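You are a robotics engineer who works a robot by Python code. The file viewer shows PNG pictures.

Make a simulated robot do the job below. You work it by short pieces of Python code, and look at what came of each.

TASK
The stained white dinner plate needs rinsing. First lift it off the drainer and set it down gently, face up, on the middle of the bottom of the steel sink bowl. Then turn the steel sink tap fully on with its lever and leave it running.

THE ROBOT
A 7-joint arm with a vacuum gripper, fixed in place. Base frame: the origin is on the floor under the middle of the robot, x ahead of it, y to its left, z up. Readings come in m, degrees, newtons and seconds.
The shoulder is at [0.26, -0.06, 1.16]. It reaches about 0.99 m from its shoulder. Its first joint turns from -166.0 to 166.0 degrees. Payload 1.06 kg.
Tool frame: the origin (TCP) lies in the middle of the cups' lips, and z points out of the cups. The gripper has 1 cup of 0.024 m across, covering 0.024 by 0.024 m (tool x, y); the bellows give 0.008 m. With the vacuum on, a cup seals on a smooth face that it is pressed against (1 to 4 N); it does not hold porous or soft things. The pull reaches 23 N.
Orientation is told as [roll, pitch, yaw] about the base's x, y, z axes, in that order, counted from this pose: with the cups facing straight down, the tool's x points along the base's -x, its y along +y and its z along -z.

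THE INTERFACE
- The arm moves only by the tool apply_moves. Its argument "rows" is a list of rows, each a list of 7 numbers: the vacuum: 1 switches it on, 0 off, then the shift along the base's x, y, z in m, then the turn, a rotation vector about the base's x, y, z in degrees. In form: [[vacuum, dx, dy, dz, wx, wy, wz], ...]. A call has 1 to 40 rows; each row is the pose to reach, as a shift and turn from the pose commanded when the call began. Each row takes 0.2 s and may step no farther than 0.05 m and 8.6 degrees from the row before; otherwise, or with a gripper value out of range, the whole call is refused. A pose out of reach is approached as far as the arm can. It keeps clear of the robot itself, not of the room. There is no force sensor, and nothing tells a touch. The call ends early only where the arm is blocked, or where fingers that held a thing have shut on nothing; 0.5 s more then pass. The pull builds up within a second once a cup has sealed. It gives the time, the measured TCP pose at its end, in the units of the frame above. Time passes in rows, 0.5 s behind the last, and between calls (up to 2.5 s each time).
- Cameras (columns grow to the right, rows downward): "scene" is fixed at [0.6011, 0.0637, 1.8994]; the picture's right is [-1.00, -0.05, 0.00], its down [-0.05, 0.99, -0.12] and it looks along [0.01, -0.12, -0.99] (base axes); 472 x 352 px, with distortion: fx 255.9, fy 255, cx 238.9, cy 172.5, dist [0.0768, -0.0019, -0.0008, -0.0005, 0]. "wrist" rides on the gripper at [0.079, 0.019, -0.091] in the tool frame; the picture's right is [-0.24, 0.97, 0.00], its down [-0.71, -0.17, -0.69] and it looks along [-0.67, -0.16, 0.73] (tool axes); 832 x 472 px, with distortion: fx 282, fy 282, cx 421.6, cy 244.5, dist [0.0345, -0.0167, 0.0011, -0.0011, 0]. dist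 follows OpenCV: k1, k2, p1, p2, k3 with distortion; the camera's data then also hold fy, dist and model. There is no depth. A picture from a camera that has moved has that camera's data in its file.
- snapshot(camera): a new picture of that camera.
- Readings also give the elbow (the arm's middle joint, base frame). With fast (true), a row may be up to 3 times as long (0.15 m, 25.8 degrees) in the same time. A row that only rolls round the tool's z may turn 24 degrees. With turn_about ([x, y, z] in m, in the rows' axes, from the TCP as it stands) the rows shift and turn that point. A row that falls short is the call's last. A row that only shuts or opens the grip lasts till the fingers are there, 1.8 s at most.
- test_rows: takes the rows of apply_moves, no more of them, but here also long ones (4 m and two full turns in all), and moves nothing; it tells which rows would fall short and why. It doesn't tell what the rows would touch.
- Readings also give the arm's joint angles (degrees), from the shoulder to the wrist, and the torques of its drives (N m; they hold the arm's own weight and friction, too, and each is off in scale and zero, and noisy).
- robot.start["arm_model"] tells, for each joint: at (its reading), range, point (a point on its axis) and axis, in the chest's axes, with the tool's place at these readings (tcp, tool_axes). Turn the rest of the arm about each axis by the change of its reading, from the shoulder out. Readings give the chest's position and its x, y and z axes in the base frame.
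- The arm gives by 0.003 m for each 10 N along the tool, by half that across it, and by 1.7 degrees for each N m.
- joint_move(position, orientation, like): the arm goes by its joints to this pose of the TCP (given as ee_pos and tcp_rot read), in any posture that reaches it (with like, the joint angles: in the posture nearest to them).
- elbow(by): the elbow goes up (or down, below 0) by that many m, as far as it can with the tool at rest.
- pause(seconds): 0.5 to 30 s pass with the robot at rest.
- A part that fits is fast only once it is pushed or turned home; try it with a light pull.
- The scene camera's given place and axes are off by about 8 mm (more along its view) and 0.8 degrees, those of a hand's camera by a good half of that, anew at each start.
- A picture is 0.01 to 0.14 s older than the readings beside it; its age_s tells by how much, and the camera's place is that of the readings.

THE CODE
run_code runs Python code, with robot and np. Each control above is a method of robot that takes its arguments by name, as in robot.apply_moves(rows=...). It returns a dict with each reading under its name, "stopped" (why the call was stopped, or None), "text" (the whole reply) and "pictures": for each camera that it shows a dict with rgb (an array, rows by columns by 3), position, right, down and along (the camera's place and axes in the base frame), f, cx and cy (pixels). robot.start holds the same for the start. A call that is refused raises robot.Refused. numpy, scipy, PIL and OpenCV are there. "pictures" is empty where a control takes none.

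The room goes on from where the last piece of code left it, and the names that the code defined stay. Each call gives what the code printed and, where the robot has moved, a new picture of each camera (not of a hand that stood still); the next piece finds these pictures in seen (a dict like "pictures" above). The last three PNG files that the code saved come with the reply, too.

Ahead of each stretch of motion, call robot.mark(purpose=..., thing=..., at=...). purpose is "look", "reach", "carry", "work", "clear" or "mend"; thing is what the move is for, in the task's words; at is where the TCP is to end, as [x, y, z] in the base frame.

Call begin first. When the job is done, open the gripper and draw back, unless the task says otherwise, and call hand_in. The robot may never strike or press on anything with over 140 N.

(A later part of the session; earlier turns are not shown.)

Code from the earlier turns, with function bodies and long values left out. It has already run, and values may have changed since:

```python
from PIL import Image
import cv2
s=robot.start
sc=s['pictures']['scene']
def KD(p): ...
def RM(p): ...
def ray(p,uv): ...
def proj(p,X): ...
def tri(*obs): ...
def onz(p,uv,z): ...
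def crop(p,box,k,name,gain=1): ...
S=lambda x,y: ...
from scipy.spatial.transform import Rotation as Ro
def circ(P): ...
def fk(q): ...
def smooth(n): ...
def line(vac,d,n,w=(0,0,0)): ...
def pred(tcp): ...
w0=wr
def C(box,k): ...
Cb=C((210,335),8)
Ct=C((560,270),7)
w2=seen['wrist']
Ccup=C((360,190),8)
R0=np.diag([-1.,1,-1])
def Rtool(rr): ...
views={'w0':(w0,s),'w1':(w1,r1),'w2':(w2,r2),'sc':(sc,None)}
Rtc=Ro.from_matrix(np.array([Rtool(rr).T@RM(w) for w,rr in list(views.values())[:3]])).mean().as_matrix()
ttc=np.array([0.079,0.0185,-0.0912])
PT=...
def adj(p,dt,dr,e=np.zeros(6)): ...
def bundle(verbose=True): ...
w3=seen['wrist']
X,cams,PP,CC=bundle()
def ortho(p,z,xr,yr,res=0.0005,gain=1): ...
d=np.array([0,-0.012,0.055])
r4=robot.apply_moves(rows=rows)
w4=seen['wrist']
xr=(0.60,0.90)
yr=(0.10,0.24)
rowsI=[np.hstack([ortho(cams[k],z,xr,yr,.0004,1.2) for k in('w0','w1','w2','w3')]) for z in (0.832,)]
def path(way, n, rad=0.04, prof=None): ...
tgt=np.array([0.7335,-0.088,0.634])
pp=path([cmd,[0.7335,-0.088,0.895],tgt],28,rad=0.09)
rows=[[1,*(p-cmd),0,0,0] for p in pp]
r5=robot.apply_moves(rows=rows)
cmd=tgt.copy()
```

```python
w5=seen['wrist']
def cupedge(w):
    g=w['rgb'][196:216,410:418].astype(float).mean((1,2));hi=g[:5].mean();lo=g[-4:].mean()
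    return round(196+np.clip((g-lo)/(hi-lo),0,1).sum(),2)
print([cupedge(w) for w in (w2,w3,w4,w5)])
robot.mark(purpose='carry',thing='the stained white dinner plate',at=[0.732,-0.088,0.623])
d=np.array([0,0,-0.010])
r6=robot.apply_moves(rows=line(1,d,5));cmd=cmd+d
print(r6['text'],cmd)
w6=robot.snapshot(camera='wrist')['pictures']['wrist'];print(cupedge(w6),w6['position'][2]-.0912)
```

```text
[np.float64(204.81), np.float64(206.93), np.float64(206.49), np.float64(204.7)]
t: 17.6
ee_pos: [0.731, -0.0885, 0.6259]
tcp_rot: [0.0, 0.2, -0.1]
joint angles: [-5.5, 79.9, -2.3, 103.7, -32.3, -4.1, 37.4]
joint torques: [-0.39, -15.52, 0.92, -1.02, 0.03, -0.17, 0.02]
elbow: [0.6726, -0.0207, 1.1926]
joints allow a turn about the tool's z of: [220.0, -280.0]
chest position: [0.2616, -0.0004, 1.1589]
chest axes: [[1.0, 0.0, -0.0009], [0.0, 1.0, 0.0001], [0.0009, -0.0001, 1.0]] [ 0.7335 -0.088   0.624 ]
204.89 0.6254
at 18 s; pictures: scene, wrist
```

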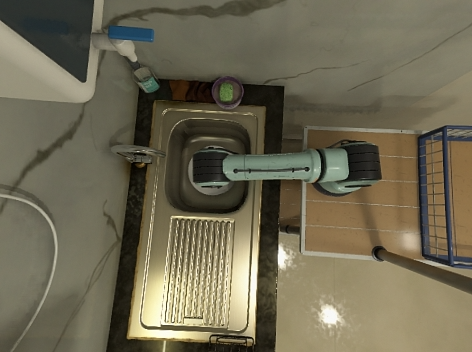

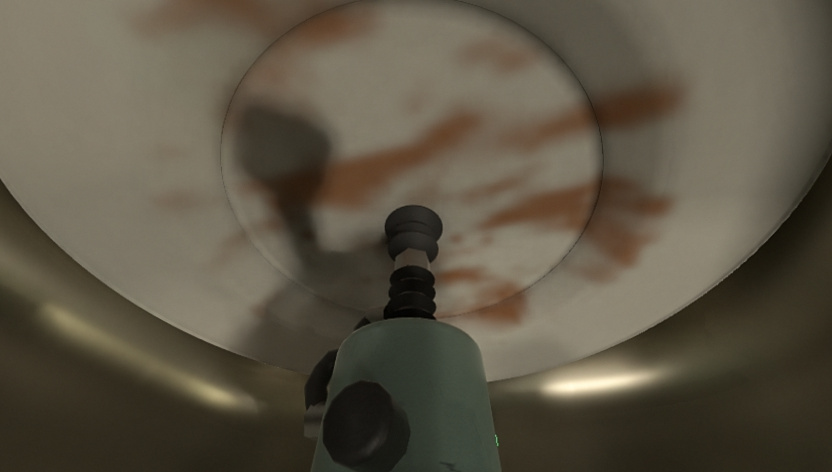

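```python
d=np.array([0,0,-0.003])
r7=robot.apply_moves(rows=line(1,d,2));cmd=cmd+d
print(r7['text'],cmd)
w7=robot.snapshot(camera='wrist')['pictures']['wrist'];print(cupedge(w7),w7['position'][2]-.0912)
```

```text
t: 18.2
ee_pos: [0.731, -0.0885, 0.6255]
tcp_rot: [0.0, 0.2, -0.1]
joint angles: [-5.5, 80.0, -2.2, 103.6, -32.3, -4.1, 37.3]
joint torques: [0.54, -13.2, 1.28, -2.37, -0.28, -0.39, -0.09]
elbow: [0.6726, -0.0207, 1.1926]
joints allow a turn about the tool's z of: [220.0, -280.0]
chest position: [0.2613, -0.0004, 1.159]
chest axes: [[1.0, -0.0001, -0.0006], [0.0001, 1.0, 0.0001], [0.0006, -0.0001, 1.0]] [ 0.7335 -0.088   0.621 ]
205.38 0.625
at 18 s; pictures: scene, wrist
```

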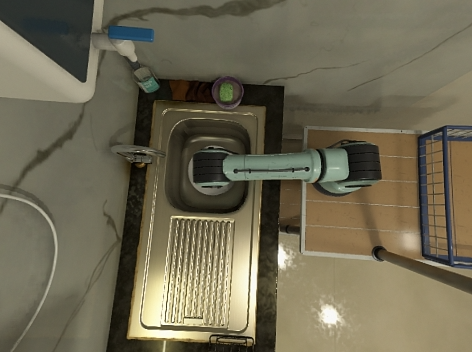

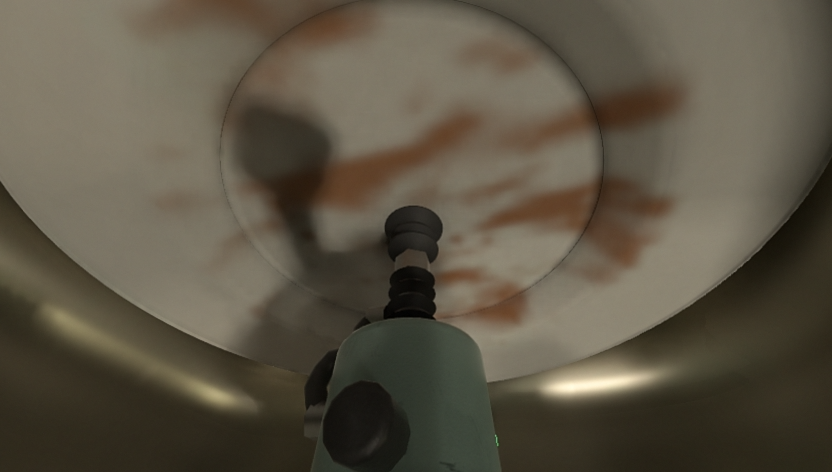

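```python
Rc=Ro.from_euler('xyz',[0,0.1,-0.1],degrees=True)   # commanded turn from straight down
def bez(P,u):
    P=[np.array(p,float) for p in P]
    while len(P)>1: P=[a*(1-u)+b*u for a,b in zip(P,P[1:])]
    return P[0]
tgt=np.array([0.825,-0.10,0.935])
rows=[[0,0,0,0,0,0,0]]
for u in smooth(18):
    p=bez([cmd,cmd+[0,0,0.08],[0.76,-0.095,0.91],tgt],u)
    rows.append([0,*(p-cmd),0,-72*u**1.4,0])
print(np.array(rows).round(3))
print(robot.test_rows(rows=rows)['text'])
pc=dict(w0);pc['position']=ttc;pc['right'],pc['down'],pc['along']=Rtc.T;pc=adj(pc,X[:3],X[3:6])
for uv in [(338,350),(481,350),(312,471),(501,471),(305,390),(305,430),(355,325),(389,295),(436,295)]:
    o,d=ray(pc,uv);t=-(o[:2]@d[:2])/(d[:2]@d[:2]);q=o+t*d;print(uv,q.round(4),np.linalg.norm(q[:2]).round(4))
```

```text
[[ 0.0000e+00  0.0000e+00  0.0000e+00  0.0000e+00  0.0000e+00  0.0000e+00
   0.0000e+00]
 [ 0.0000e+00  0.0000e+00 -0.0000e+00  2.0000e-03  0.0000e+00 -9.7000e-02
   0.0000e+00]
 [ 0.0000e+00  0.0000e+00 -0.0000e+00  9.0000e-03  0.0000e+00 -6.4100e-01
   0.0000e+00]
 [ 0.0000e+00  0.0000e+00 -0.0000e+00  2.0000e-02  0.0000e+00 -1.8830e+00
   0.0000e+00]
 [ 0.0000e+00  1.0000e-03 -0.0000e+00  3.6000e-02  0.0000e+00 -3.9700e+00
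   0.0000e+00]
 [ 0.0000e+00  3.0000e-03 -1.0000e-03  5.7000e-02  0.0000e+00 -6.9680e+00
   0.0000e+00]
 [ 0.0000e+00  6.0000e-03 -1.0000e-03  8.3000e-02  0.0000e+00 -1.0878e+01
   0.0000e+00]
 [ 0.0000e+00  9.0000e-03 -2.0000e-03  1.1200e-01  0.0000e+00 -1.5644e+01
   0.0000e+00]
 [ 0.0000e+00  1.5000e-02 -3.0000e-03  1.4500e-01  0.0000e+00 -2.1161e+01
   0.0000e+00]
 [ 0.0000e+00  2.1000e-02 -4.0000e-03  1.7800e-01  0.0000e+00 -2.7283e+01
   0.0000e+00]
 [ 0.0000e+00  2.9000e-02 -5.0000e-03  2.0900e-01  0.0000e+00 -3.3827e+01
   0.0000e+00]
 [ 0.0000e+00  3.9000e-02 -7.0000e-03  2.3800e-01  0.0000e+00 -4.0579e+01
   0.0000e+00]
 [ 0.0000e+00  4.8000e-02 -8.0000e-03  2.6300e-01  0.0000e+00 -4.7300e+01
   0.0000e+00]
 [ 0.0000e+00  5.9000e-02 -9.0000e-03  2.8200e-01  0.0000e+00 -5.3734e+01
   0.0000e+00]
 [ 0.0000e+00  6.9000e-02 -1.0000e-02  2.9600e-01  0.0000e+00 -5.9609e+01
   0.0000e+00]
 [ 0.0000e+00  7.8000e-02 -1.1000e-02  3.0600e-01  0.0000e+00 -6.4646e+01
   0.0000e+00]
 [ 0.0000e+00  8.5000e-02 -1.1000e-02  3.1100e-01  0.0000e+00 -6.8567e+01
   0.0000e+00]
 [ 0.0000e+00  9.0000e-02 -1.2000e-02  3.1300e-01  0.0000e+00 -7.1103e+01
   0.0000e+00]
 [ 0.0000e+00  9.1000e-02 -1.2000e-02  3.1400e-01  0.0000e+00 -7.2000e+01
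   0.0000e+00]]
every row is in reach
(338, 350) [ 0.0098 -0.0165 -0.0545] 0.0192
(481, 350) [-0.0004  0.0193 -0.054 ] 0.0193
(312, 471) [ 0.0096 -0.0163 -0.0787] 0.0189
(501, 471) [-0.0004  0.0193 -0.0787] 0.0193
(305, 390) [ 0.0139 -0.0199 -0.0652] 0.0243
(305, 430) [ 0.0121 -0.0185 -0.0724] 0.0221
(355, 325) [ 0.0077 -0.0142 -0.0465] 0.0161
(389, 295) [ 0.0027 -0.0069 -0.0339] 0.0074
(436, 295) [-0.0014  0.0078 -0.0336] 0.0079
at 18 s; pictures: scene, wrist
```

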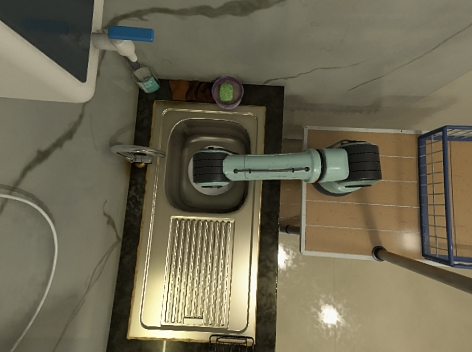

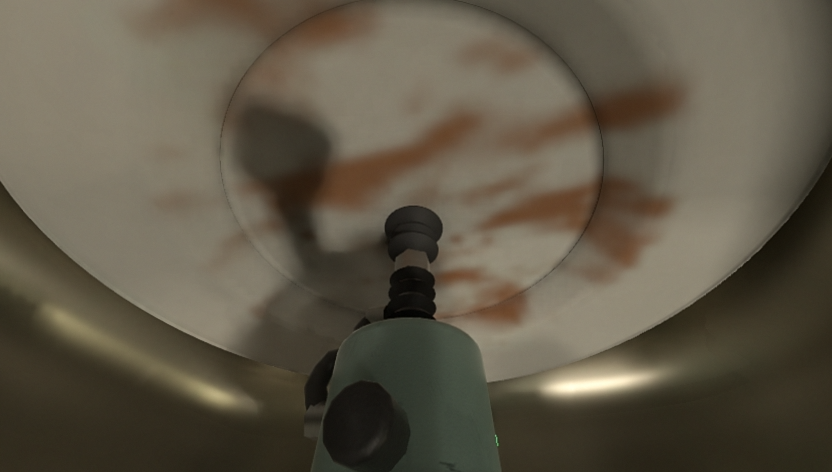

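```python
robot.mark(purpose='clear',thing='the stained white dinner plate',at=[0.731,-0.088,0.625])
r=robot.apply_moves(rows=rows[:1]);print(r['t'],r['ee_pos'])
robot.mark(purpose='reach',thing='the lever of the steel sink tap',at=tgt.tolist())
r8=robot.apply_moves(rows=rows[1:]);cmd=tgt.copy();Rc=Ro.from_rotvec([0,-72,0],degrees=True)*Rc
print(r8['text'])
```

```text
19.0 [0.7334, -0.0891, 0.6215]
t: 22.9
ee_pos: [0.8223, -0.0996, 0.9356]
tcp_rot: [-0.2, -72.1, 0.1]
joint angles: [-26.5, 63.1, -23.9, 128.7, 7.1, -77.5, 23.4]
joint torques: [0.29, -22.86, -4.05, -0.52, 0.54, -0.58, 0.01]
elbow: [0.6119, 0.0961, 1.3142]
joints allow a turn about the tool's z of: [290.0, -260.0]
chest position: [0.2619, -0.0003, 1.1588]
chest axes: [[1.0, 0.0, -0.0012], [0.0, 1.0, 0.0], [0.0012, 0.0, 1.0]]
at 23 s; pictures: scene, wrist
```

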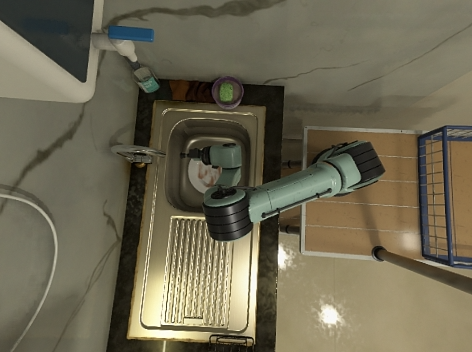

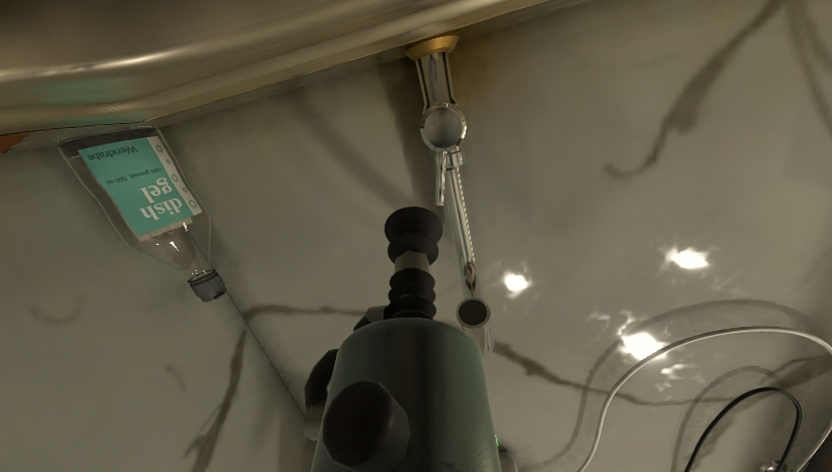

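```python
w8=seen['wrist'];s8=seen['scene']
crop(w8,(395,85,495,225),10,'a.png',1.4)
crop(w8,(370,20,540,370),4,'b.png',1.4)
crop(s8,(100,110,280,250),7,'c.png',1.2)
```

```text
at 23 s; pictures: a.png, b.png, c.png
```

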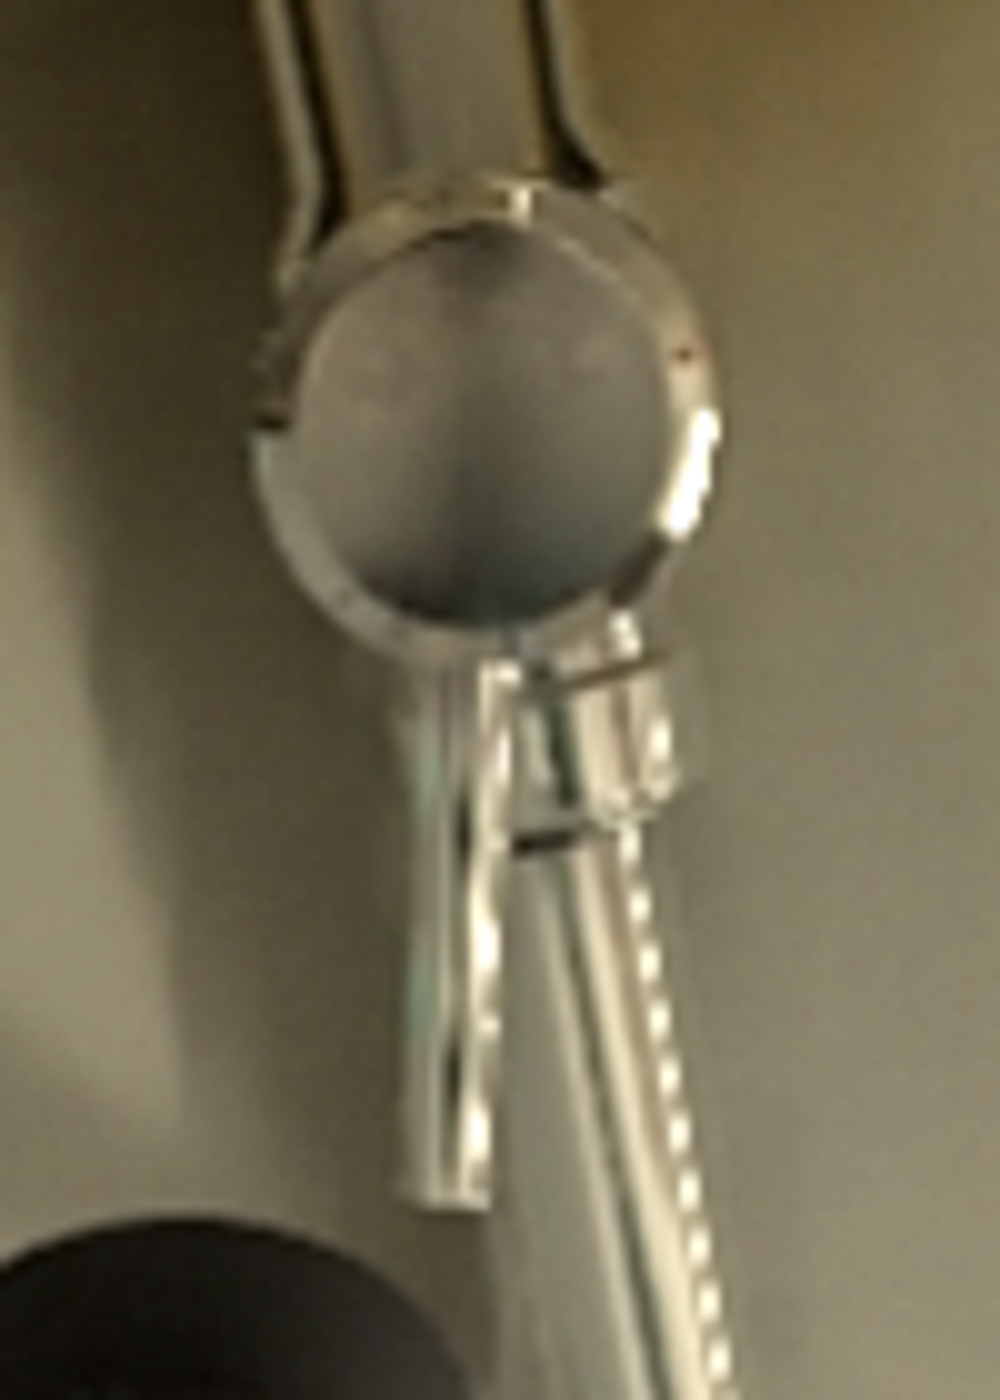

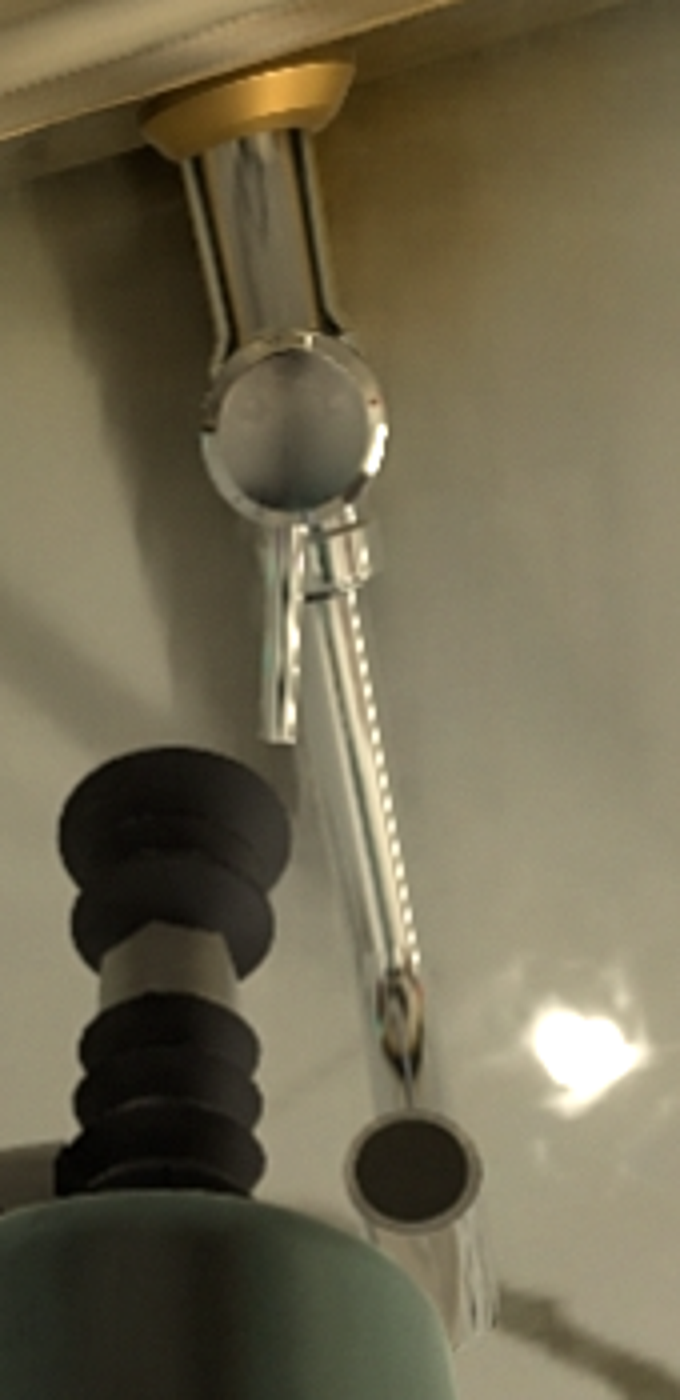

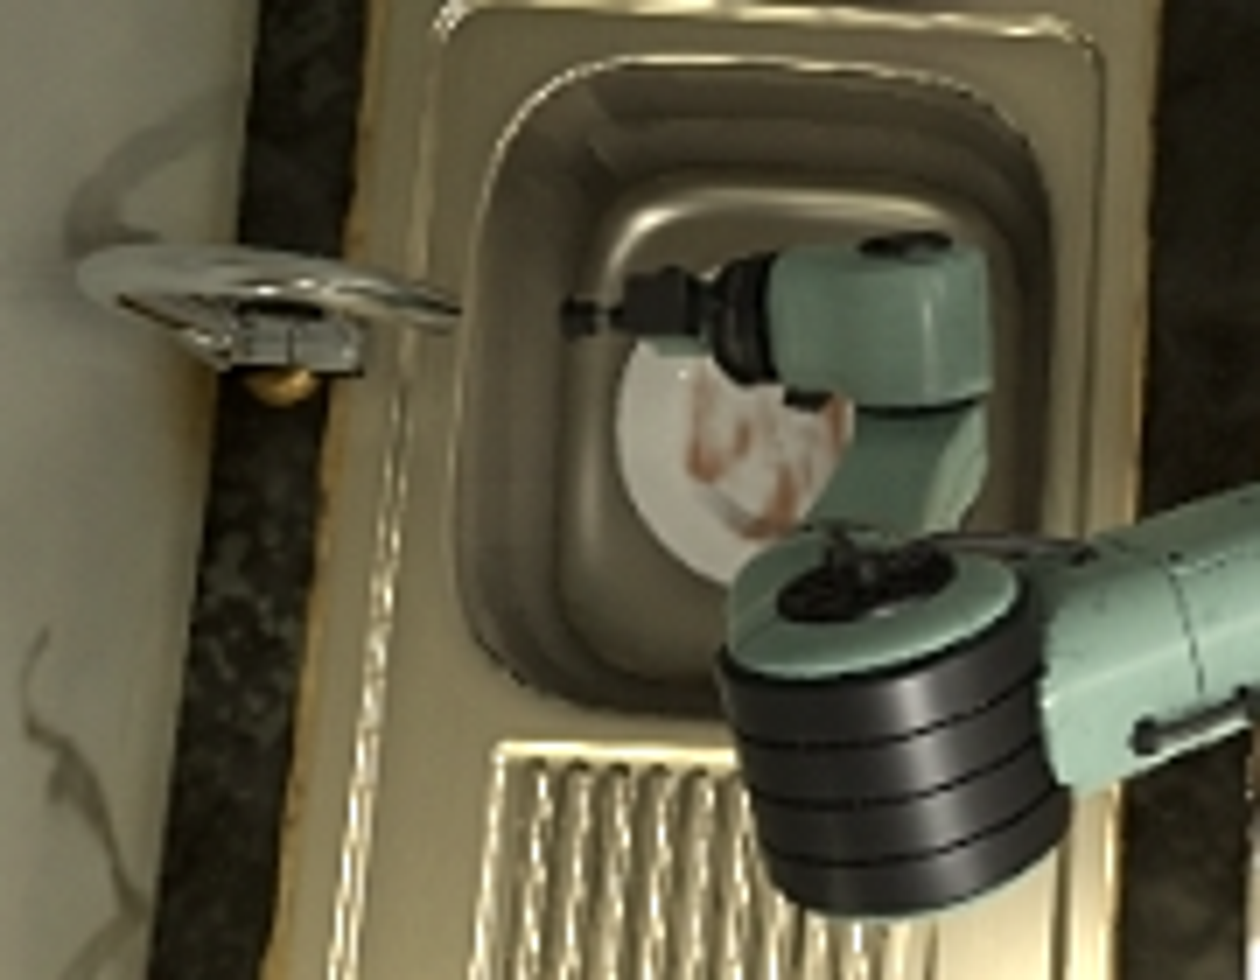

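```python
C8=C((395,85),10);C8b=C((370,20),4)
views['w8']=(w8,r8)
PT['hub']['w8']=C8(483,425);PT['tip']['w8']=C8(443,1207)
PT['spout']={'w8':C8b(413,1170),'w0':Ct(789,462)}
X,cams,PP,CC=bundle()
def onx(p,uv,x):
    o,d=ray(p,uv);return o+d*(x-o[0])/d[0]
xl=PP['tip'][0]
for n,uv in dict(baseL=(418,690),baseR=(517,690),tipL=(398,1200),tipR=(490,1200),hubL=(252,430),hubR=(720,420),hubT=(490,672),hubB=(490,178)).items(): print(n,onx(cams['w8'],C8(*uv),xl).round(4))
print('base',tri((cams['w8'],C8(467,680)),(cams['w1'],Cb(380,482))))
print('spout r',onz(cams['w8'],C8b(345,1170),PP['spout'][2]),onz(cams['w8'],C8b(482,1170),PP['spout'][2]))
def orthox(p,x,yr,zr,res=0.0002,gain=1.3):
    zs=np.arange(zr[1],zr[0],-res);ys=np.arange(yr[1],yr[0],-res)
    Z,Y=np.meshgrid(zs,ys,indexing='ij');uv=proj(p,np.c_[np.full(Z.size,x),Y.ravel(),Z.ravel()]).astype('f4')
    im=cv2.remap(p['rgb'],uv[:,0].reshape(Z.shape),uv[:,1].reshape(Z.shape),cv2.INTER_CUBIC)
    return np.clip(im*float(gain),0,255).astype('u1')
Image.fromarray(orthox(cams['w8'],xl,(-0.183,0.017),(0.82,1.02))).save('a.png')
crop(w4,(70,390,220,472),9,'b.png',1.5)
```

```text
cost 41.178452427656914 120
wrist [0.004  0.0029 0.0031] [-0.07 -0.08  0.36] scene [ 0.0025  0.0043 -0.0044] [-0.24  0.36 -0.31]
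drain [ 0.7339 -0.0955  0.6106] [0.0019 0.0015 0.0021]
hub [ 0.9384 -0.082   0.9054] [0.0016 0.0009 0.0009]
cornerFR [ 0.9804 -0.3499  0.8402] [0.0024 0.0017 0.0015]
cornerNR [ 0.5009 -0.3521  0.8409] [0.0016 0.0013 0.0021]
cornerFL [0.9813 0.5904 0.8409] [0.0024 0.0023 0.0014]
counter [ 0.4251 -0.4472  0.8403] [0.0016 0.0015 0.0022]
dot [0.7305 0.2932 0.8418] [0.0009 0.0007 0.0012]
dot2 [0.7487 0.3556 0.8416] [0.0011 0.0008 0.0013]
dot3 [0.7611 0.2536 0.8546] [0.001  0.0008 0.0011]
dot4 [0.7524 0.369  0.8415] [0.0011 0.0008 0.0013]
dot5 [0.7659 0.3063 0.8416] [0.0011 0.0007 0.0012]
tip [ 0.9416 -0.0969  0.9637] [0.0018 0.001  0.0011]
spout [ 0.8642 -0.0838  1.0169] [0.0014 0.0009 0.0013]
well [0.7364 0.3394 0.8427 0.0726] [0.0011 0.0007 0.0013 0.0005]
rim [0.7366 0.3394 0.8614 0.125 ] [0.0011 0.0008 0.001  0.0006]
baseL [ 0.9416 -0.0905  0.9229]
baseR [ 0.9416 -0.0831  0.9246]
tipL [ 0.9416 -0.1007  0.9628]
tipR [ 0.9416 -0.0932  0.9644]
hubL [ 0.9416 -0.0988  0.9019]
hubR [ 0.9416 -0.0648  0.9091]
hubT [ 0.9416 -0.0848  0.9228]
hubB [ 0.9416 -0.0782  0.8896]
base (array([ 0.9417, -0.0864,  0.9226]), [0.0005, 0.0005])
spout r [ 0.86649397 -0.09510697  1.01686042] [ 0.86186796 -0.07285808  1.01686042]
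at 23 s; pictures: a.png, b.png
```

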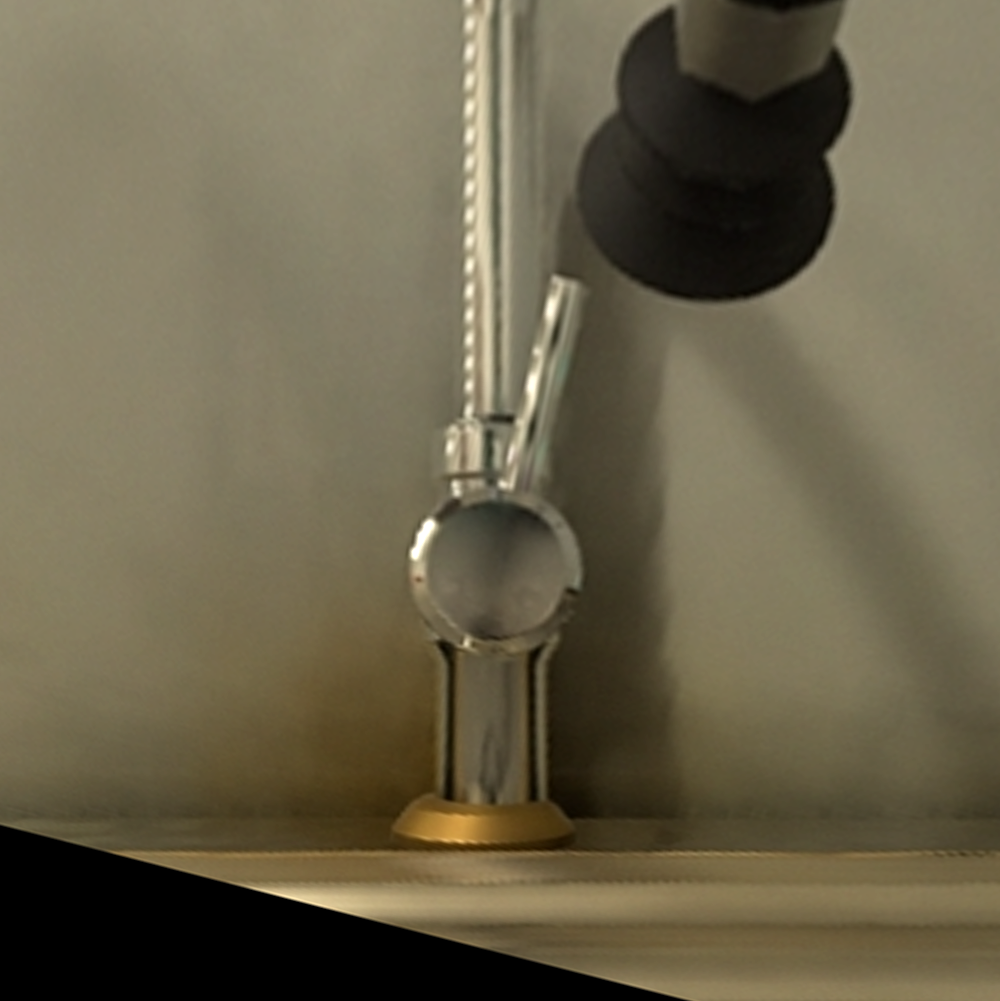

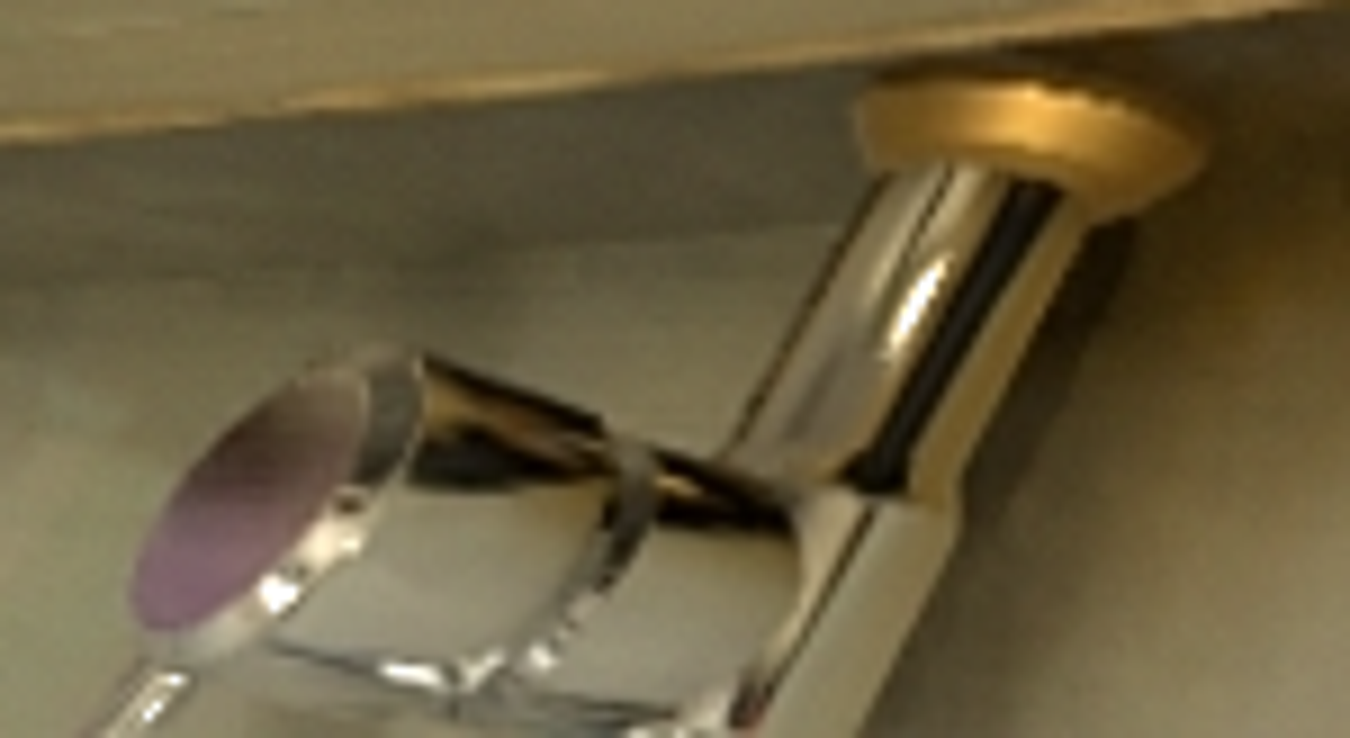

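```python
pc=dict(w0);pc['position']=ttc;pc['right'],pc['down'],pc['along']=Rtc.T;pc=adj(pc,X[:3],X[3:6])
for a,b in [((197,315),(660,315)),((224,485),(628,485)),((280,590),(553,590)),((278,650),(558,650)),((238,735),(602,735)),((226,845),(607,845)),((212,975),(611,975))]:
    out=[]
    for uv in (a,b):
        o,d=ray(pc,Ccup(*uv));t=-(o[:2]@d[:2])/(d[:2]@d[:2]);q=o+t*d;out+=[q[2].round(4),np.linalg.norm(q[:2]).round(4)]
    print(np.array(out))
print('riser',tri((cams['w8'],C8(565,840)),(cams['w1'],Cb(575,775))))
H=np.array([0.943,-0.082,0.9055])
def ori(a,b): return Ro.from_euler('yz',[-(90-b),-a],degrees=True)
def push_pose(phi,a,b,gap=0,r=0.049,back=0.021,sgn=1):
    f=np.radians(phi);l=np.array([0,np.sin(f),np.cos(f)]);t=sgn*np.array([0,np.cos(f),-np.sin(f)])
    R=ori(a,b);d=R.apply([0,0,-1]);n=np.cross(d,l);n/=np.linalg.norm(n);n*=np.sign(n@t)
    return H+r*l-n*(0.0105+gap)+back*d,R
def seg(a,b,n=30): return np.linspace(a,b,n)
def obst(phi):
    f=np.radians(phi);l=np.array([0,np.sin(f),np.cos(f)]);th=np.linspace(0,2*np.pi,24)
    ring=np.c_[0*th,np.cos(th),np.sin(th)]*.0175
    gx,gy=np.meshgrid(np.arange(.7,1.04,.005),np.arange(-.3,.25,.005));m=(gx>.9)|(gy>.105)|(gy<-.28)|((gx>.86)&(abs(gy+.086)>.14))
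    return dict(lever=(seg(H,H+.06*l),.00375),hub=(np.vstack([ring+[x,H[1],H[2]] for x in np.arange(.938,1.0,.004)]),0),
      riser=(seg([1.008,-.083,.84],[1.008,-.083,1.1],60),.015),spout=(seg([.864,-.084,1.02],[.864,-.084,1.12]),.012),
      stream=(seg([.864,-.084,.65],[.864,-.084,1.02],90),.005),deck=(np.c_[gx[m],gy[m],np.full(m.sum(),.84)],0))
def sdc(Q,r,z0,z1):
    a=np.c_[np.linalg.norm(Q[:,:2],axis=1)-r,np.maximum(Q[:,2]-z1,z0-Q[:,2])];return np.linalg.norm(np.maximum(a,0),axis=1)+np.minimum(a.max(1),0)
def sdb(Q,lo,hi):
    a=np.maximum(Q-hi,lo-Q);return np.linalg.norm(np.maximum(a,0),axis=1)+np.minimum(a.max(1),0)
def clear(p,R,phi):
    M=R.as_matrix()@R0;out={}
    for k,(Q,r) in obst(phi).items():
        Q=(Q-p)@M
        D=dict(lip=sdc(Q,.012,-.005,0),bel=sdc(Q,.0095,-.014,-.005),stem=sdc(Q,.0068,-.052,-.014),body=sdc(Q,.022,-.1,-.05),block=sdb(Q,np.array([-.045,-.028,-.095]),np.array([0,.015,-.048])),fl=sdc(Q,.034,-.125,-.092),wrist=sdc(Q,.045,-.25,-.12),cam=np.linalg.norm(Q-[.085,.022,-.098],axis=1)-.028)
        n=min(D,key=lambda n:D[n].min());out[k]=f'{n}:{(D[n].min()-r)*1000:.0f}'
    return out
def ab(phi):
    u=np.clip((phi-0)/70,0,1);return 48-26*u,15+7*u
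for phi in (-14.4,-5,10,30,50,76,90):
    p,R=push_pose(phi,*ab(phi));print(phi,p.round(4),clear(p,R,phi))
from scipy.spatial.transform import Slerp
OFF=np.array([-0.0022,0.0002,0.001])
p1,R1=push_pose(-14.4,48,15,gap=0.003)
sl=Slerp([0,1],Ro.concatenate([Rc,R1]));app=[]
for u in smooth(13):
    p=bez([cmd+OFF,[0.87,-0.125,0.94],p1+[-0.012,-0.024,0],p1],u);R=sl(u);app.append((p,R));print(p.round(3),clear(p,R,-14.4))
def mk(poses): return [[0,*(p-OFF-cmd),*(R*Rc.inv()).as_rotvec(degrees=True)] for p,R in poses]
print(robot.test_rows(rows=mk(app+[push_pose(f,*ab(f)) for f in range(-10,91,10)]))['text'])
```

```text
[-0.0025  0.0122 -0.0014  0.012 ]
[-0.0141  0.0098 -0.0134  0.0097]
[-0.0202  0.0067 -0.0197  0.006 ]
[-0.0239  0.0065 -0.0234  0.0061]
[-0.029   0.0079 -0.0285  0.0079]
[-0.0347  0.0079 -0.0343  0.0079]
[-0.0409  0.0079 -0.0406  0.0078]
riser (array([ 1.0053, -0.082 ,  0.9481]), [0.0008, 0.0008])
-14.4 [ 0.9486 -0.1159  0.9458] {'lever': 'stem:-0', 'hub': 'lip:22', 'riser': 'lip:41', 'spout': 'block:3', 'stream': 'fl:6', 'deck': 'cam:23'}
-5 [ 0.9487 -0.1082  0.9483] {'lever': 'stem:-0', 'hub': 'lip:20', 'riser': 'lip:38', 'spout': 'block:7', 'stream': 'fl:13', 'deck': 'cam:25'}
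10 [ 0.9505 -0.0953  0.9493] {'lever': 'stem:-0', 'hub': 'lip:16', 'riser': 'lip:34', 'spout': 'block:13', 'stream': 'block:19', 'deck': 'cam:30'}
30 [ 0.9547 -0.0778  0.9462] {'lever': 'stem:-0', 'hub': 'lip:12', 'riser': 'lip:32', 'spout': 'block:20', 'stream': 'fl:26', 'deck': 'cam:34'}
50 [ 0.9597 -0.0609  0.9379] {'lever': 'stem:-0', 'hub': 'lip:11', 'riser': 'lip:34', 'spout': 'block:28', 'stream': 'fl:31', 'deck': 'cam:34'}
76 [ 0.9643 -0.0442  0.9192] {'lever': 'stem:-0', 'hub': 'lip:12', 'riser': 'lip:38', 'spout': 'block:41', 'stream': 'fl:36', 'deck': 'cam:22'}
90 [ 0.9652 -0.0403  0.9073] {'lever': 'stem:-0', 'hub': 'lip:13', 'riser': 'lip:40', 'spout': 'block:50', 'stream': 'fl:40', 'deck': 'cam:10'}
[ 0.825 -0.101  0.936] {'lever': 'lip:111', 'hub': 'lip:112', 'riser': 'lip:165', 'spout': 'block:63', 'stream': 'lip:32', 'deck': 'lip:116'}
[ 0.832 -0.105  0.937] {'lever': 'lip:104', 'hub': 'lip:106', 'riser': 'lip:158', 'spout': 'block:56', 'stream': 'lip:26', 'deck': 'lip:111'}
[ 0.843 -0.109  0.938] {'lever': 'lip:93', 'hub': 'lip:95', 'riser': 'lip:148', 'spout': 'block:46', 'stream': 'lip:19', 'deck': 'lip:106'}
[ 0.857 -0.115  0.939] {'lever': 'lip:80', 'hub': 'lip:82', 'riser': 'lip:134', 'spout': 'block:33', 'stream': 'lip:15', 'deck': 'lip:99'}
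[ 0.873 -0.121  0.94 ] {'lever': 'lip:65', 'hub': 'lip:68', 'riser': 'lip:119', 'spout': 'block:20', 'stream': 'block:18', 'deck': 'lip:94'}
[ 0.889 -0.125  0.942] {'lever': 'lip:50', 'hub': 'lip:54', 'riser': 'lip:103', 'spout': 'block:12', 'stream': 'body:6', 'deck': 'lip:91'}
[ 0.906 -0.128  0.943] {'lever': 'lip:37', 'hub': 'lip:42', 'riser': 'lip:88', 'spout': 'block:2', 'stream': 'body:-6', 'deck': 'cam:74'}
[ 0.92  -0.129  0.944] {'lever': 'lip:27', 'hub': 'lip:35', 'riser': 'lip:74', 'spout': 'block:-3', 'stream': 'body:-18', 'deck': 'cam:56'}
[ 0.931 -0.128  0.945] {'lever': 'lip:20', 'hub': 'lip:31', 'riser': 'lip:63', 'spout': 'block:-6', 'stream': 'body:-22', 'deck': 'cam:42'}
[ 0.939 -0.125  0.945] {'lever': 'bel:14', 'hub': 'lip:28', 'riser': 'lip:55', 'spout': 'block:-5', 'stream': 'block:-11', 'deck': 'cam:32'}
[ 0.943 -0.122  0.945] {'lever': 'bel:8', 'hub': 'lip:26', 'riser': 'lip:49', 'spout': 'block:-5', 'stream': 'fl:-4', 'deck': 'cam:26'}
[ 0.946 -0.119  0.945] {'lever': 'stem:4', 'hub': 'lip:24', 'riser': 'lip:45', 'spout': 'block:-1', 'stream': 'fl:1', 'deck': 'cam:24'}
[ 0.946 -0.118  0.945] {'lever': 'stem:3', 'hub': 'lip:23', 'riser': 'lip:44', 'spout': 'block:0', 'stream': 'fl:4', 'deck': 'cam:23'}
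every row is in reach
at 23 s; pictures: scene, wrist
```

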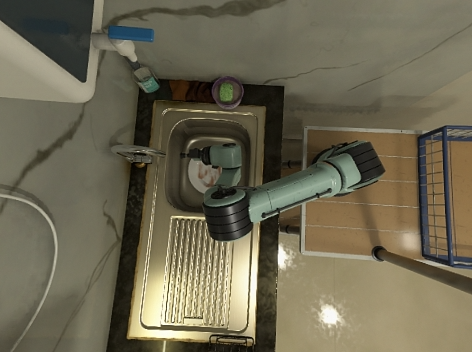

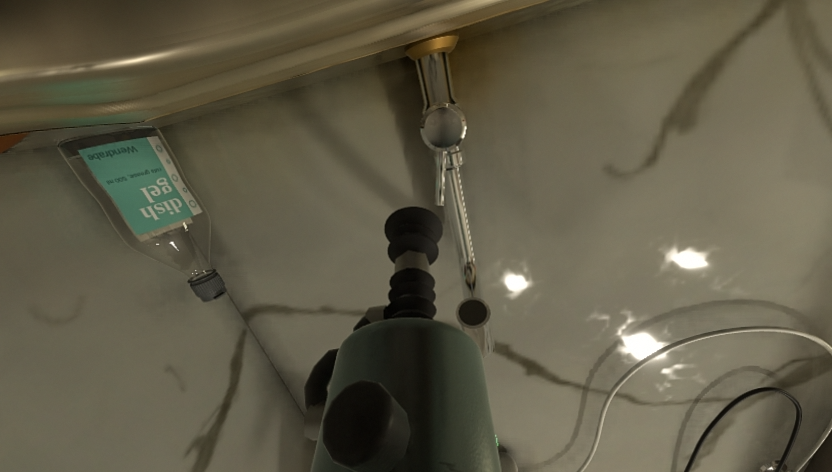

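```python
def over(p,cam,rr,box,k,name,gain=1.8):
    x0,y0,x1,y1=box
    im=cv2.resize((255*np.clip(p['rgb'][y0:y1,x0:x1]/255*gain,0,1)**.75).astype('u1'),None,fx=k,fy=k,interpolation=cv2.INTER_CUBIC);im0=im.copy()
    M=Rtool(rr);T=np.array(rr['ee_pos'])
    f=lambda Q:((proj(cam,T+np.atleast_2d(Q)@M.T)-[x0,y0]+.5)*k-.5).round().astype(int)
    lo=[-.045,-.028,-.095];hi=[0,.015,-.048]
    V=np.array([[(lo,hi)[(i>>j)&1][j] for j in range(3)] for i in range(8)]);U=f(V)
    for i in range(8):
        for j in range(3):
            if not (i>>j)&1: cv2.line(im,tuple(U[i]),tuple(U[i|1<<j]),(255,0,0),1)
    for q in ([0,0,0],pc['position']): cv2.circle(im,tuple(f(q)[0]),4,(255,255,0),-1)
    th=np.linspace(0,6.3,40)
    for r_,z in((.019,-.052),(.034,-.095),(.045,-.125)): cv2.polylines(im,[f(np.c_[r_*np.cos(th),r_*np.sin(th),0*th+z])],False,(0,255,255),1)
    Image.fromarray(np.hstack([im0,im])).save(name)
over(sc,cams['sc'],s,(265,10,325,70),14,'a.png')
over(s8,cams['sc'],r8,(175,130,245,185),13,'b.png')
crop(w8,(285,290,425,472),6,'c.png',2.2)
```

```text
at 23 s; pictures: a.png, b.png, c.png
```

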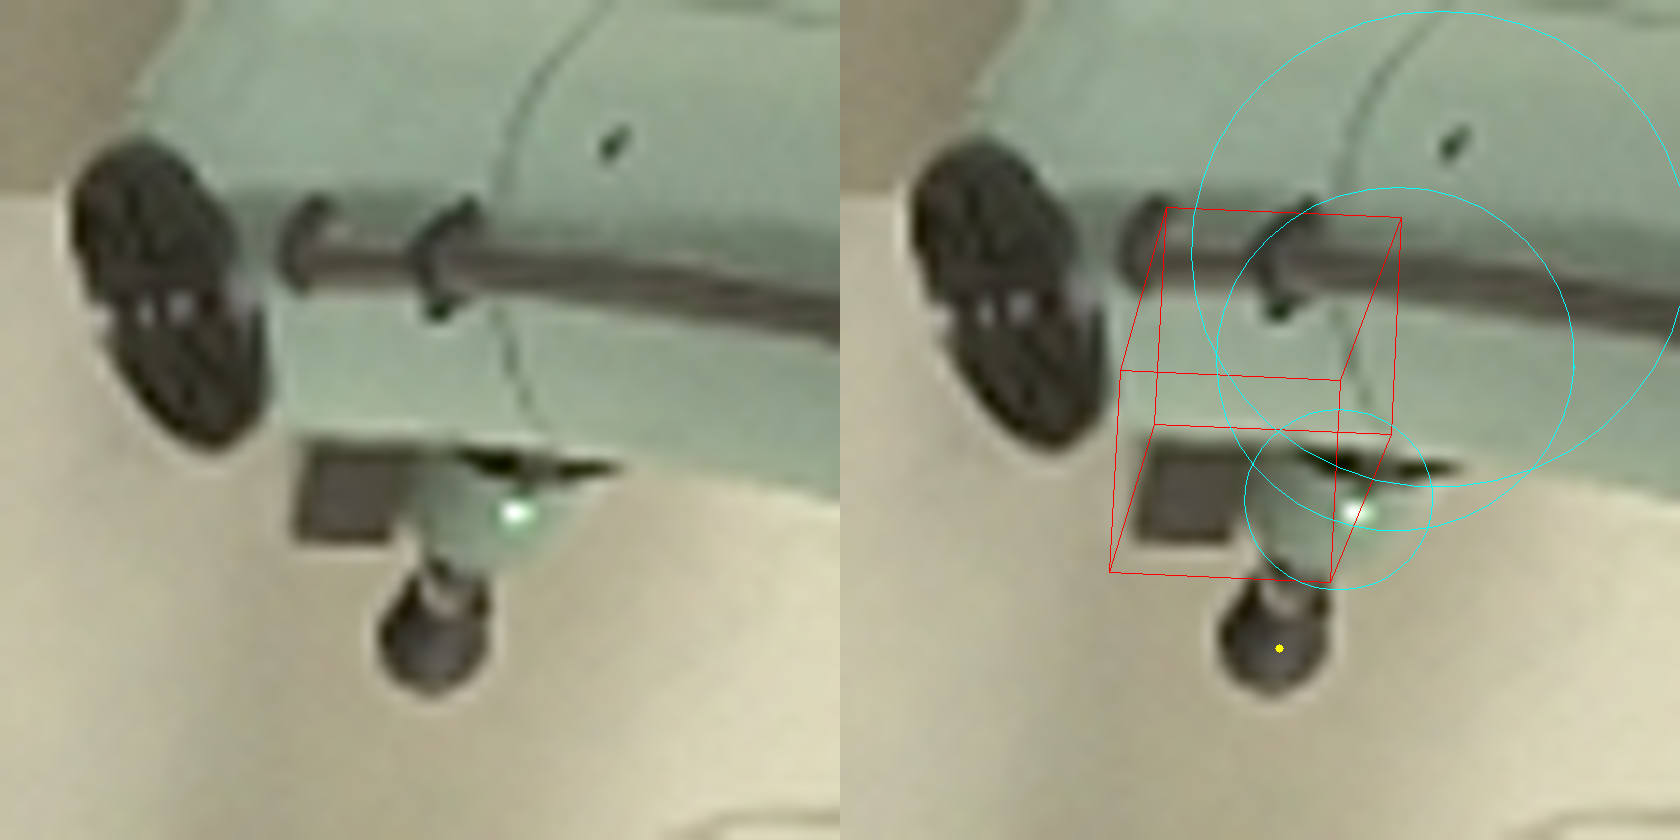

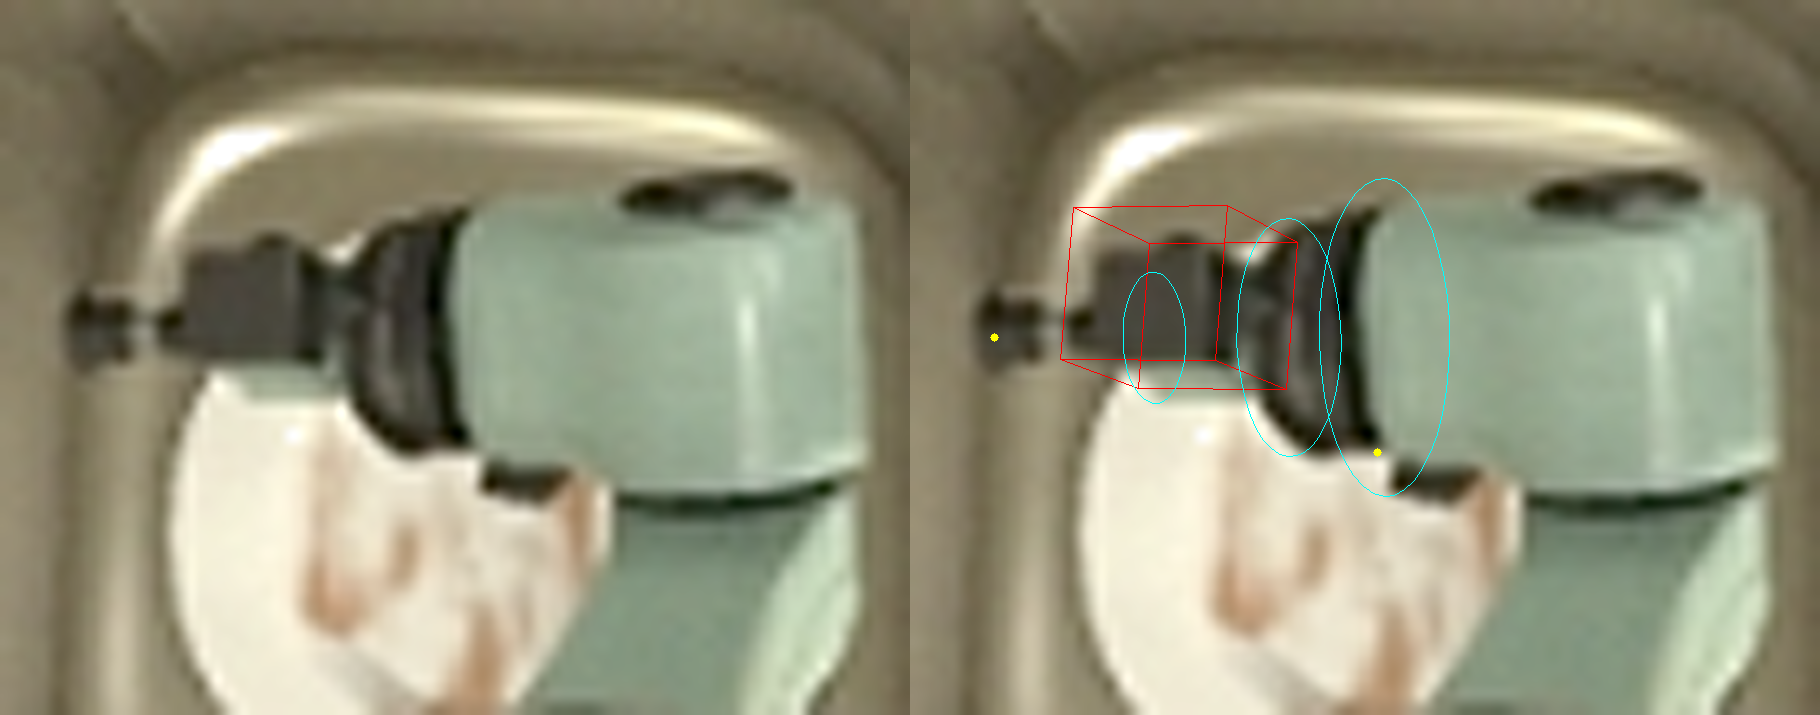

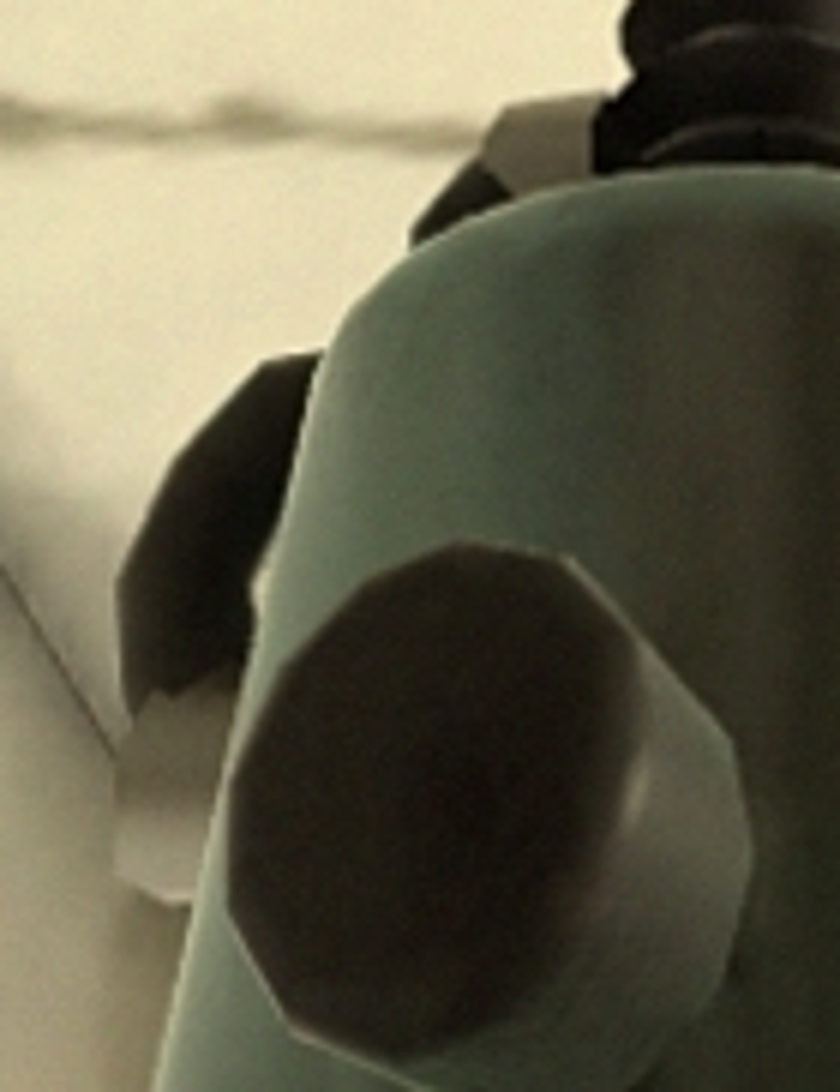

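```python
def clear(p,R,phi):
    M=R.as_matrix()@R0;out={}
    for k,(Q,r) in obst(phi).items():
        Q=(Q-p)@M
        D=dict(lip=sdc(Q,.012,-.005,0),bel=sdc(Q,.0097,-.015,-.005),stem=sdc(Q,.0066,-.027,-.014),bel2=sdc(Q,.008,-.052,-.027),body=sdc(Q,.0195,-.1,-.052),hose=sdb(Q,np.array([-.033,-.026,-.085]),np.array([0.01,0,-.05])),block=sdb(Q,np.array([-.040,-.016,-.088]),np.array([0,.015,-.053])),fl=sdc(Q,.036,-.125,-.097),wrist=sdc(Q,.042,-.25,-.12),cam=np.linalg.norm(Q-[.087,.024,-.101],axis=1)-.025)
        n=min(D,key=lambda n:D[n].min());out[k]=f'{n}:{(D[n].min()-r)*1000:.0f}'
    return out
def ab(phi):
    u=np.clip((phi+10)/80,0,1);return 46-24*u*u*(3-2*u),10+13*u
for phi in (-14.4,-5,10,30,50,76,90):
    p,R=push_pose(phi,*ab(phi));print(phi,p.round(4),clear(p,R,phi))
p1,R1=push_pose(-14.4,*ab(-14.4),gap=0.004)
sl=Slerp([0,1],Ro.concatenate([Rc,R1]));app=[]
for u in smooth(14):
    p=bez([cmd+OFF,[0.87,-0.105,0.925],p1+[-0.016,-0.016,-0.004],p1],u);R=sl(1-(1-u)**1.5);app.append((p,R));print(p.round(3),clear(p,R,-14.4))
rows=mk(app);print(np.abs(np.diff(np.array(rows),axis=0)).max(0))
```

```text
-14.4 [ 0.9497 -0.116   0.9475] {'lever': 'stem:0', 'hub': 'bel:24', 'riser': 'lip:40', 'spout': 'hose:17', 'stream': 'fl:7', 'deck': 'cam:16'}
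-5 [ 0.9498 -0.1083  0.9497] {'lever': 'stem:0', 'hub': 'lip:21', 'riser': 'lip:37', 'spout': 'hose:17', 'stream': 'hose:14', 'deck': 'cam:20'}
10 [ 0.9514 -0.0952  0.9503] {'lever': 'stem:0', 'hub': 'lip:17', 'riser': 'lip:33', 'spout': 'hose:19', 'stream': 'hose:19', 'deck': 'cam:28'}
30 [ 0.9557 -0.0772  0.9468] {'lever': 'bel:-0', 'hub': 'lip:13', 'riser': 'lip:32', 'spout': 'hose:23', 'stream': 'fl:24', 'deck': 'cam:36'}
50 [ 0.9608 -0.0598  0.9379] {'lever': 'bel:-0', 'hub': 'lip:12', 'riser': 'lip:34', 'spout': 'hose:33', 'stream': 'fl:26', 'deck': 'cam:39'}
76 [ 0.9644 -0.0441  0.9188] {'lever': 'stem:0', 'hub': 'lip:12', 'riser': 'lip:38', 'spout': 'wrist:44', 'stream': 'fl:35', 'deck': 'cam:23'}
90 [ 0.9653 -0.0402  0.9068] {'lever': 'stem:0', 'hub': 'lip:13', 'riser': 'lip:39', 'spout': 'wrist:54', 'stream': 'fl:39', 'deck': 'cam:12'}
[ 0.825 -0.1    0.936] {'lever': 'lip:111', 'hub': 'lip:112', 'riser': 'lip:165', 'spout': 'lip:71', 'stream': 'lip:32', 'deck': 'lip:115'}
[ 0.831 -0.101  0.934] {'lever': 'lip:105', 'hub': 'lip:106', 'riser': 'lip:159', 'spout': 'block:65', 'stream': 'lip:26', 'deck': 'lip:110'}
[ 0.84  -0.103  0.933] {'lever': 'lip:96', 'hub': 'lip:96', 'riser': 'lip:150', 'spout': 'block:57', 'stream': 'lip:18', 'deck': 'lip:103'}
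[ 0.852 -0.105  0.933] {'lever': 'lip:83', 'hub': 'lip:84', 'riser': 'lip:137', 'spout': 'block:47', 'stream': 'lip:8', 'deck': 'lip:96'}
[ 0.866 -0.109  0.933] {'lever': 'lip:69', 'hub': 'lip:69', 'riser': 'lip:123', 'spout': 'block:36', 'stream': 'lip:7', 'deck': 'lip:89'}
[ 0.881 -0.113  0.934] {'lever': 'lip:54', 'hub': 'lip:55', 'riser': 'lip:108', 'spout': 'block:26', 'stream': 'bel2:6', 'deck': 'lip:85'}
[ 0.896 -0.117  0.936] {'lever': 'lip:40', 'hub': 'lip:41', 'riser': 'lip:93', 'spout': 'block:20', 'stream': 'block:-6', 'deck': 'cam:75'}
[ 0.911 -0.121  0.938] {'lever': 'lip:28', 'hub': 'lip:32', 'riser': 'lip:80', 'spout': 'block:16', 'stream': 'block:-17', 'deck': 'cam:55'}
[ 0.923 -0.123  0.941] {'lever': 'lip:21', 'hub': 'lip:28', 'riser': 'lip:68', 'spout': 'block:12', 'stream': 'body:-18', 'deck': 'cam:38'}
[ 0.932 -0.123  0.943] {'lever': 'lip:16', 'hub': 'lip:26', 'riser': 'lip:59', 'spout': 'block:9', 'stream': 'hose:-11', 'deck': 'cam:27'}
[ 0.939 -0.123  0.945] {'lever': 'bel:10', 'hub': 'bel:26', 'riser': 'lip:53', 'spout': 'block:10', 'stream': 'hose:-6', 'deck': 'cam:21'}
[ 0.944 -0.121  0.946] {'lever': 'bel:7', 'hub': 'bel:25', 'riser': 'lip:48', 'spout': 'block:12', 'stream': 'hose:-0', 'deck': 'cam:18'}
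[ 0.946 -0.119  0.947] {'lever': 'bel:5', 'hub': 'bel:24', 'riser': 'lip:45', 'spout': 'block:14', 'stream': 'hose:3', 'deck': 'cam:17'}
[ 0.947 -0.119  0.947] {'lever': 'bel:4', 'hub': 'bel:24', 'riser': 'lip:44', 'spout': 'block:15', 'stream': 'hose:4', 'deck': 'cam:17'}
[0.00000000e+00 1.52070632e-02 4.18578719e-03 2.58360447e-03
 4.14804012e-01 9.45531313e-01 5.69471126e+00]
at 23 s; pictures: none, as the robot has not moved
```

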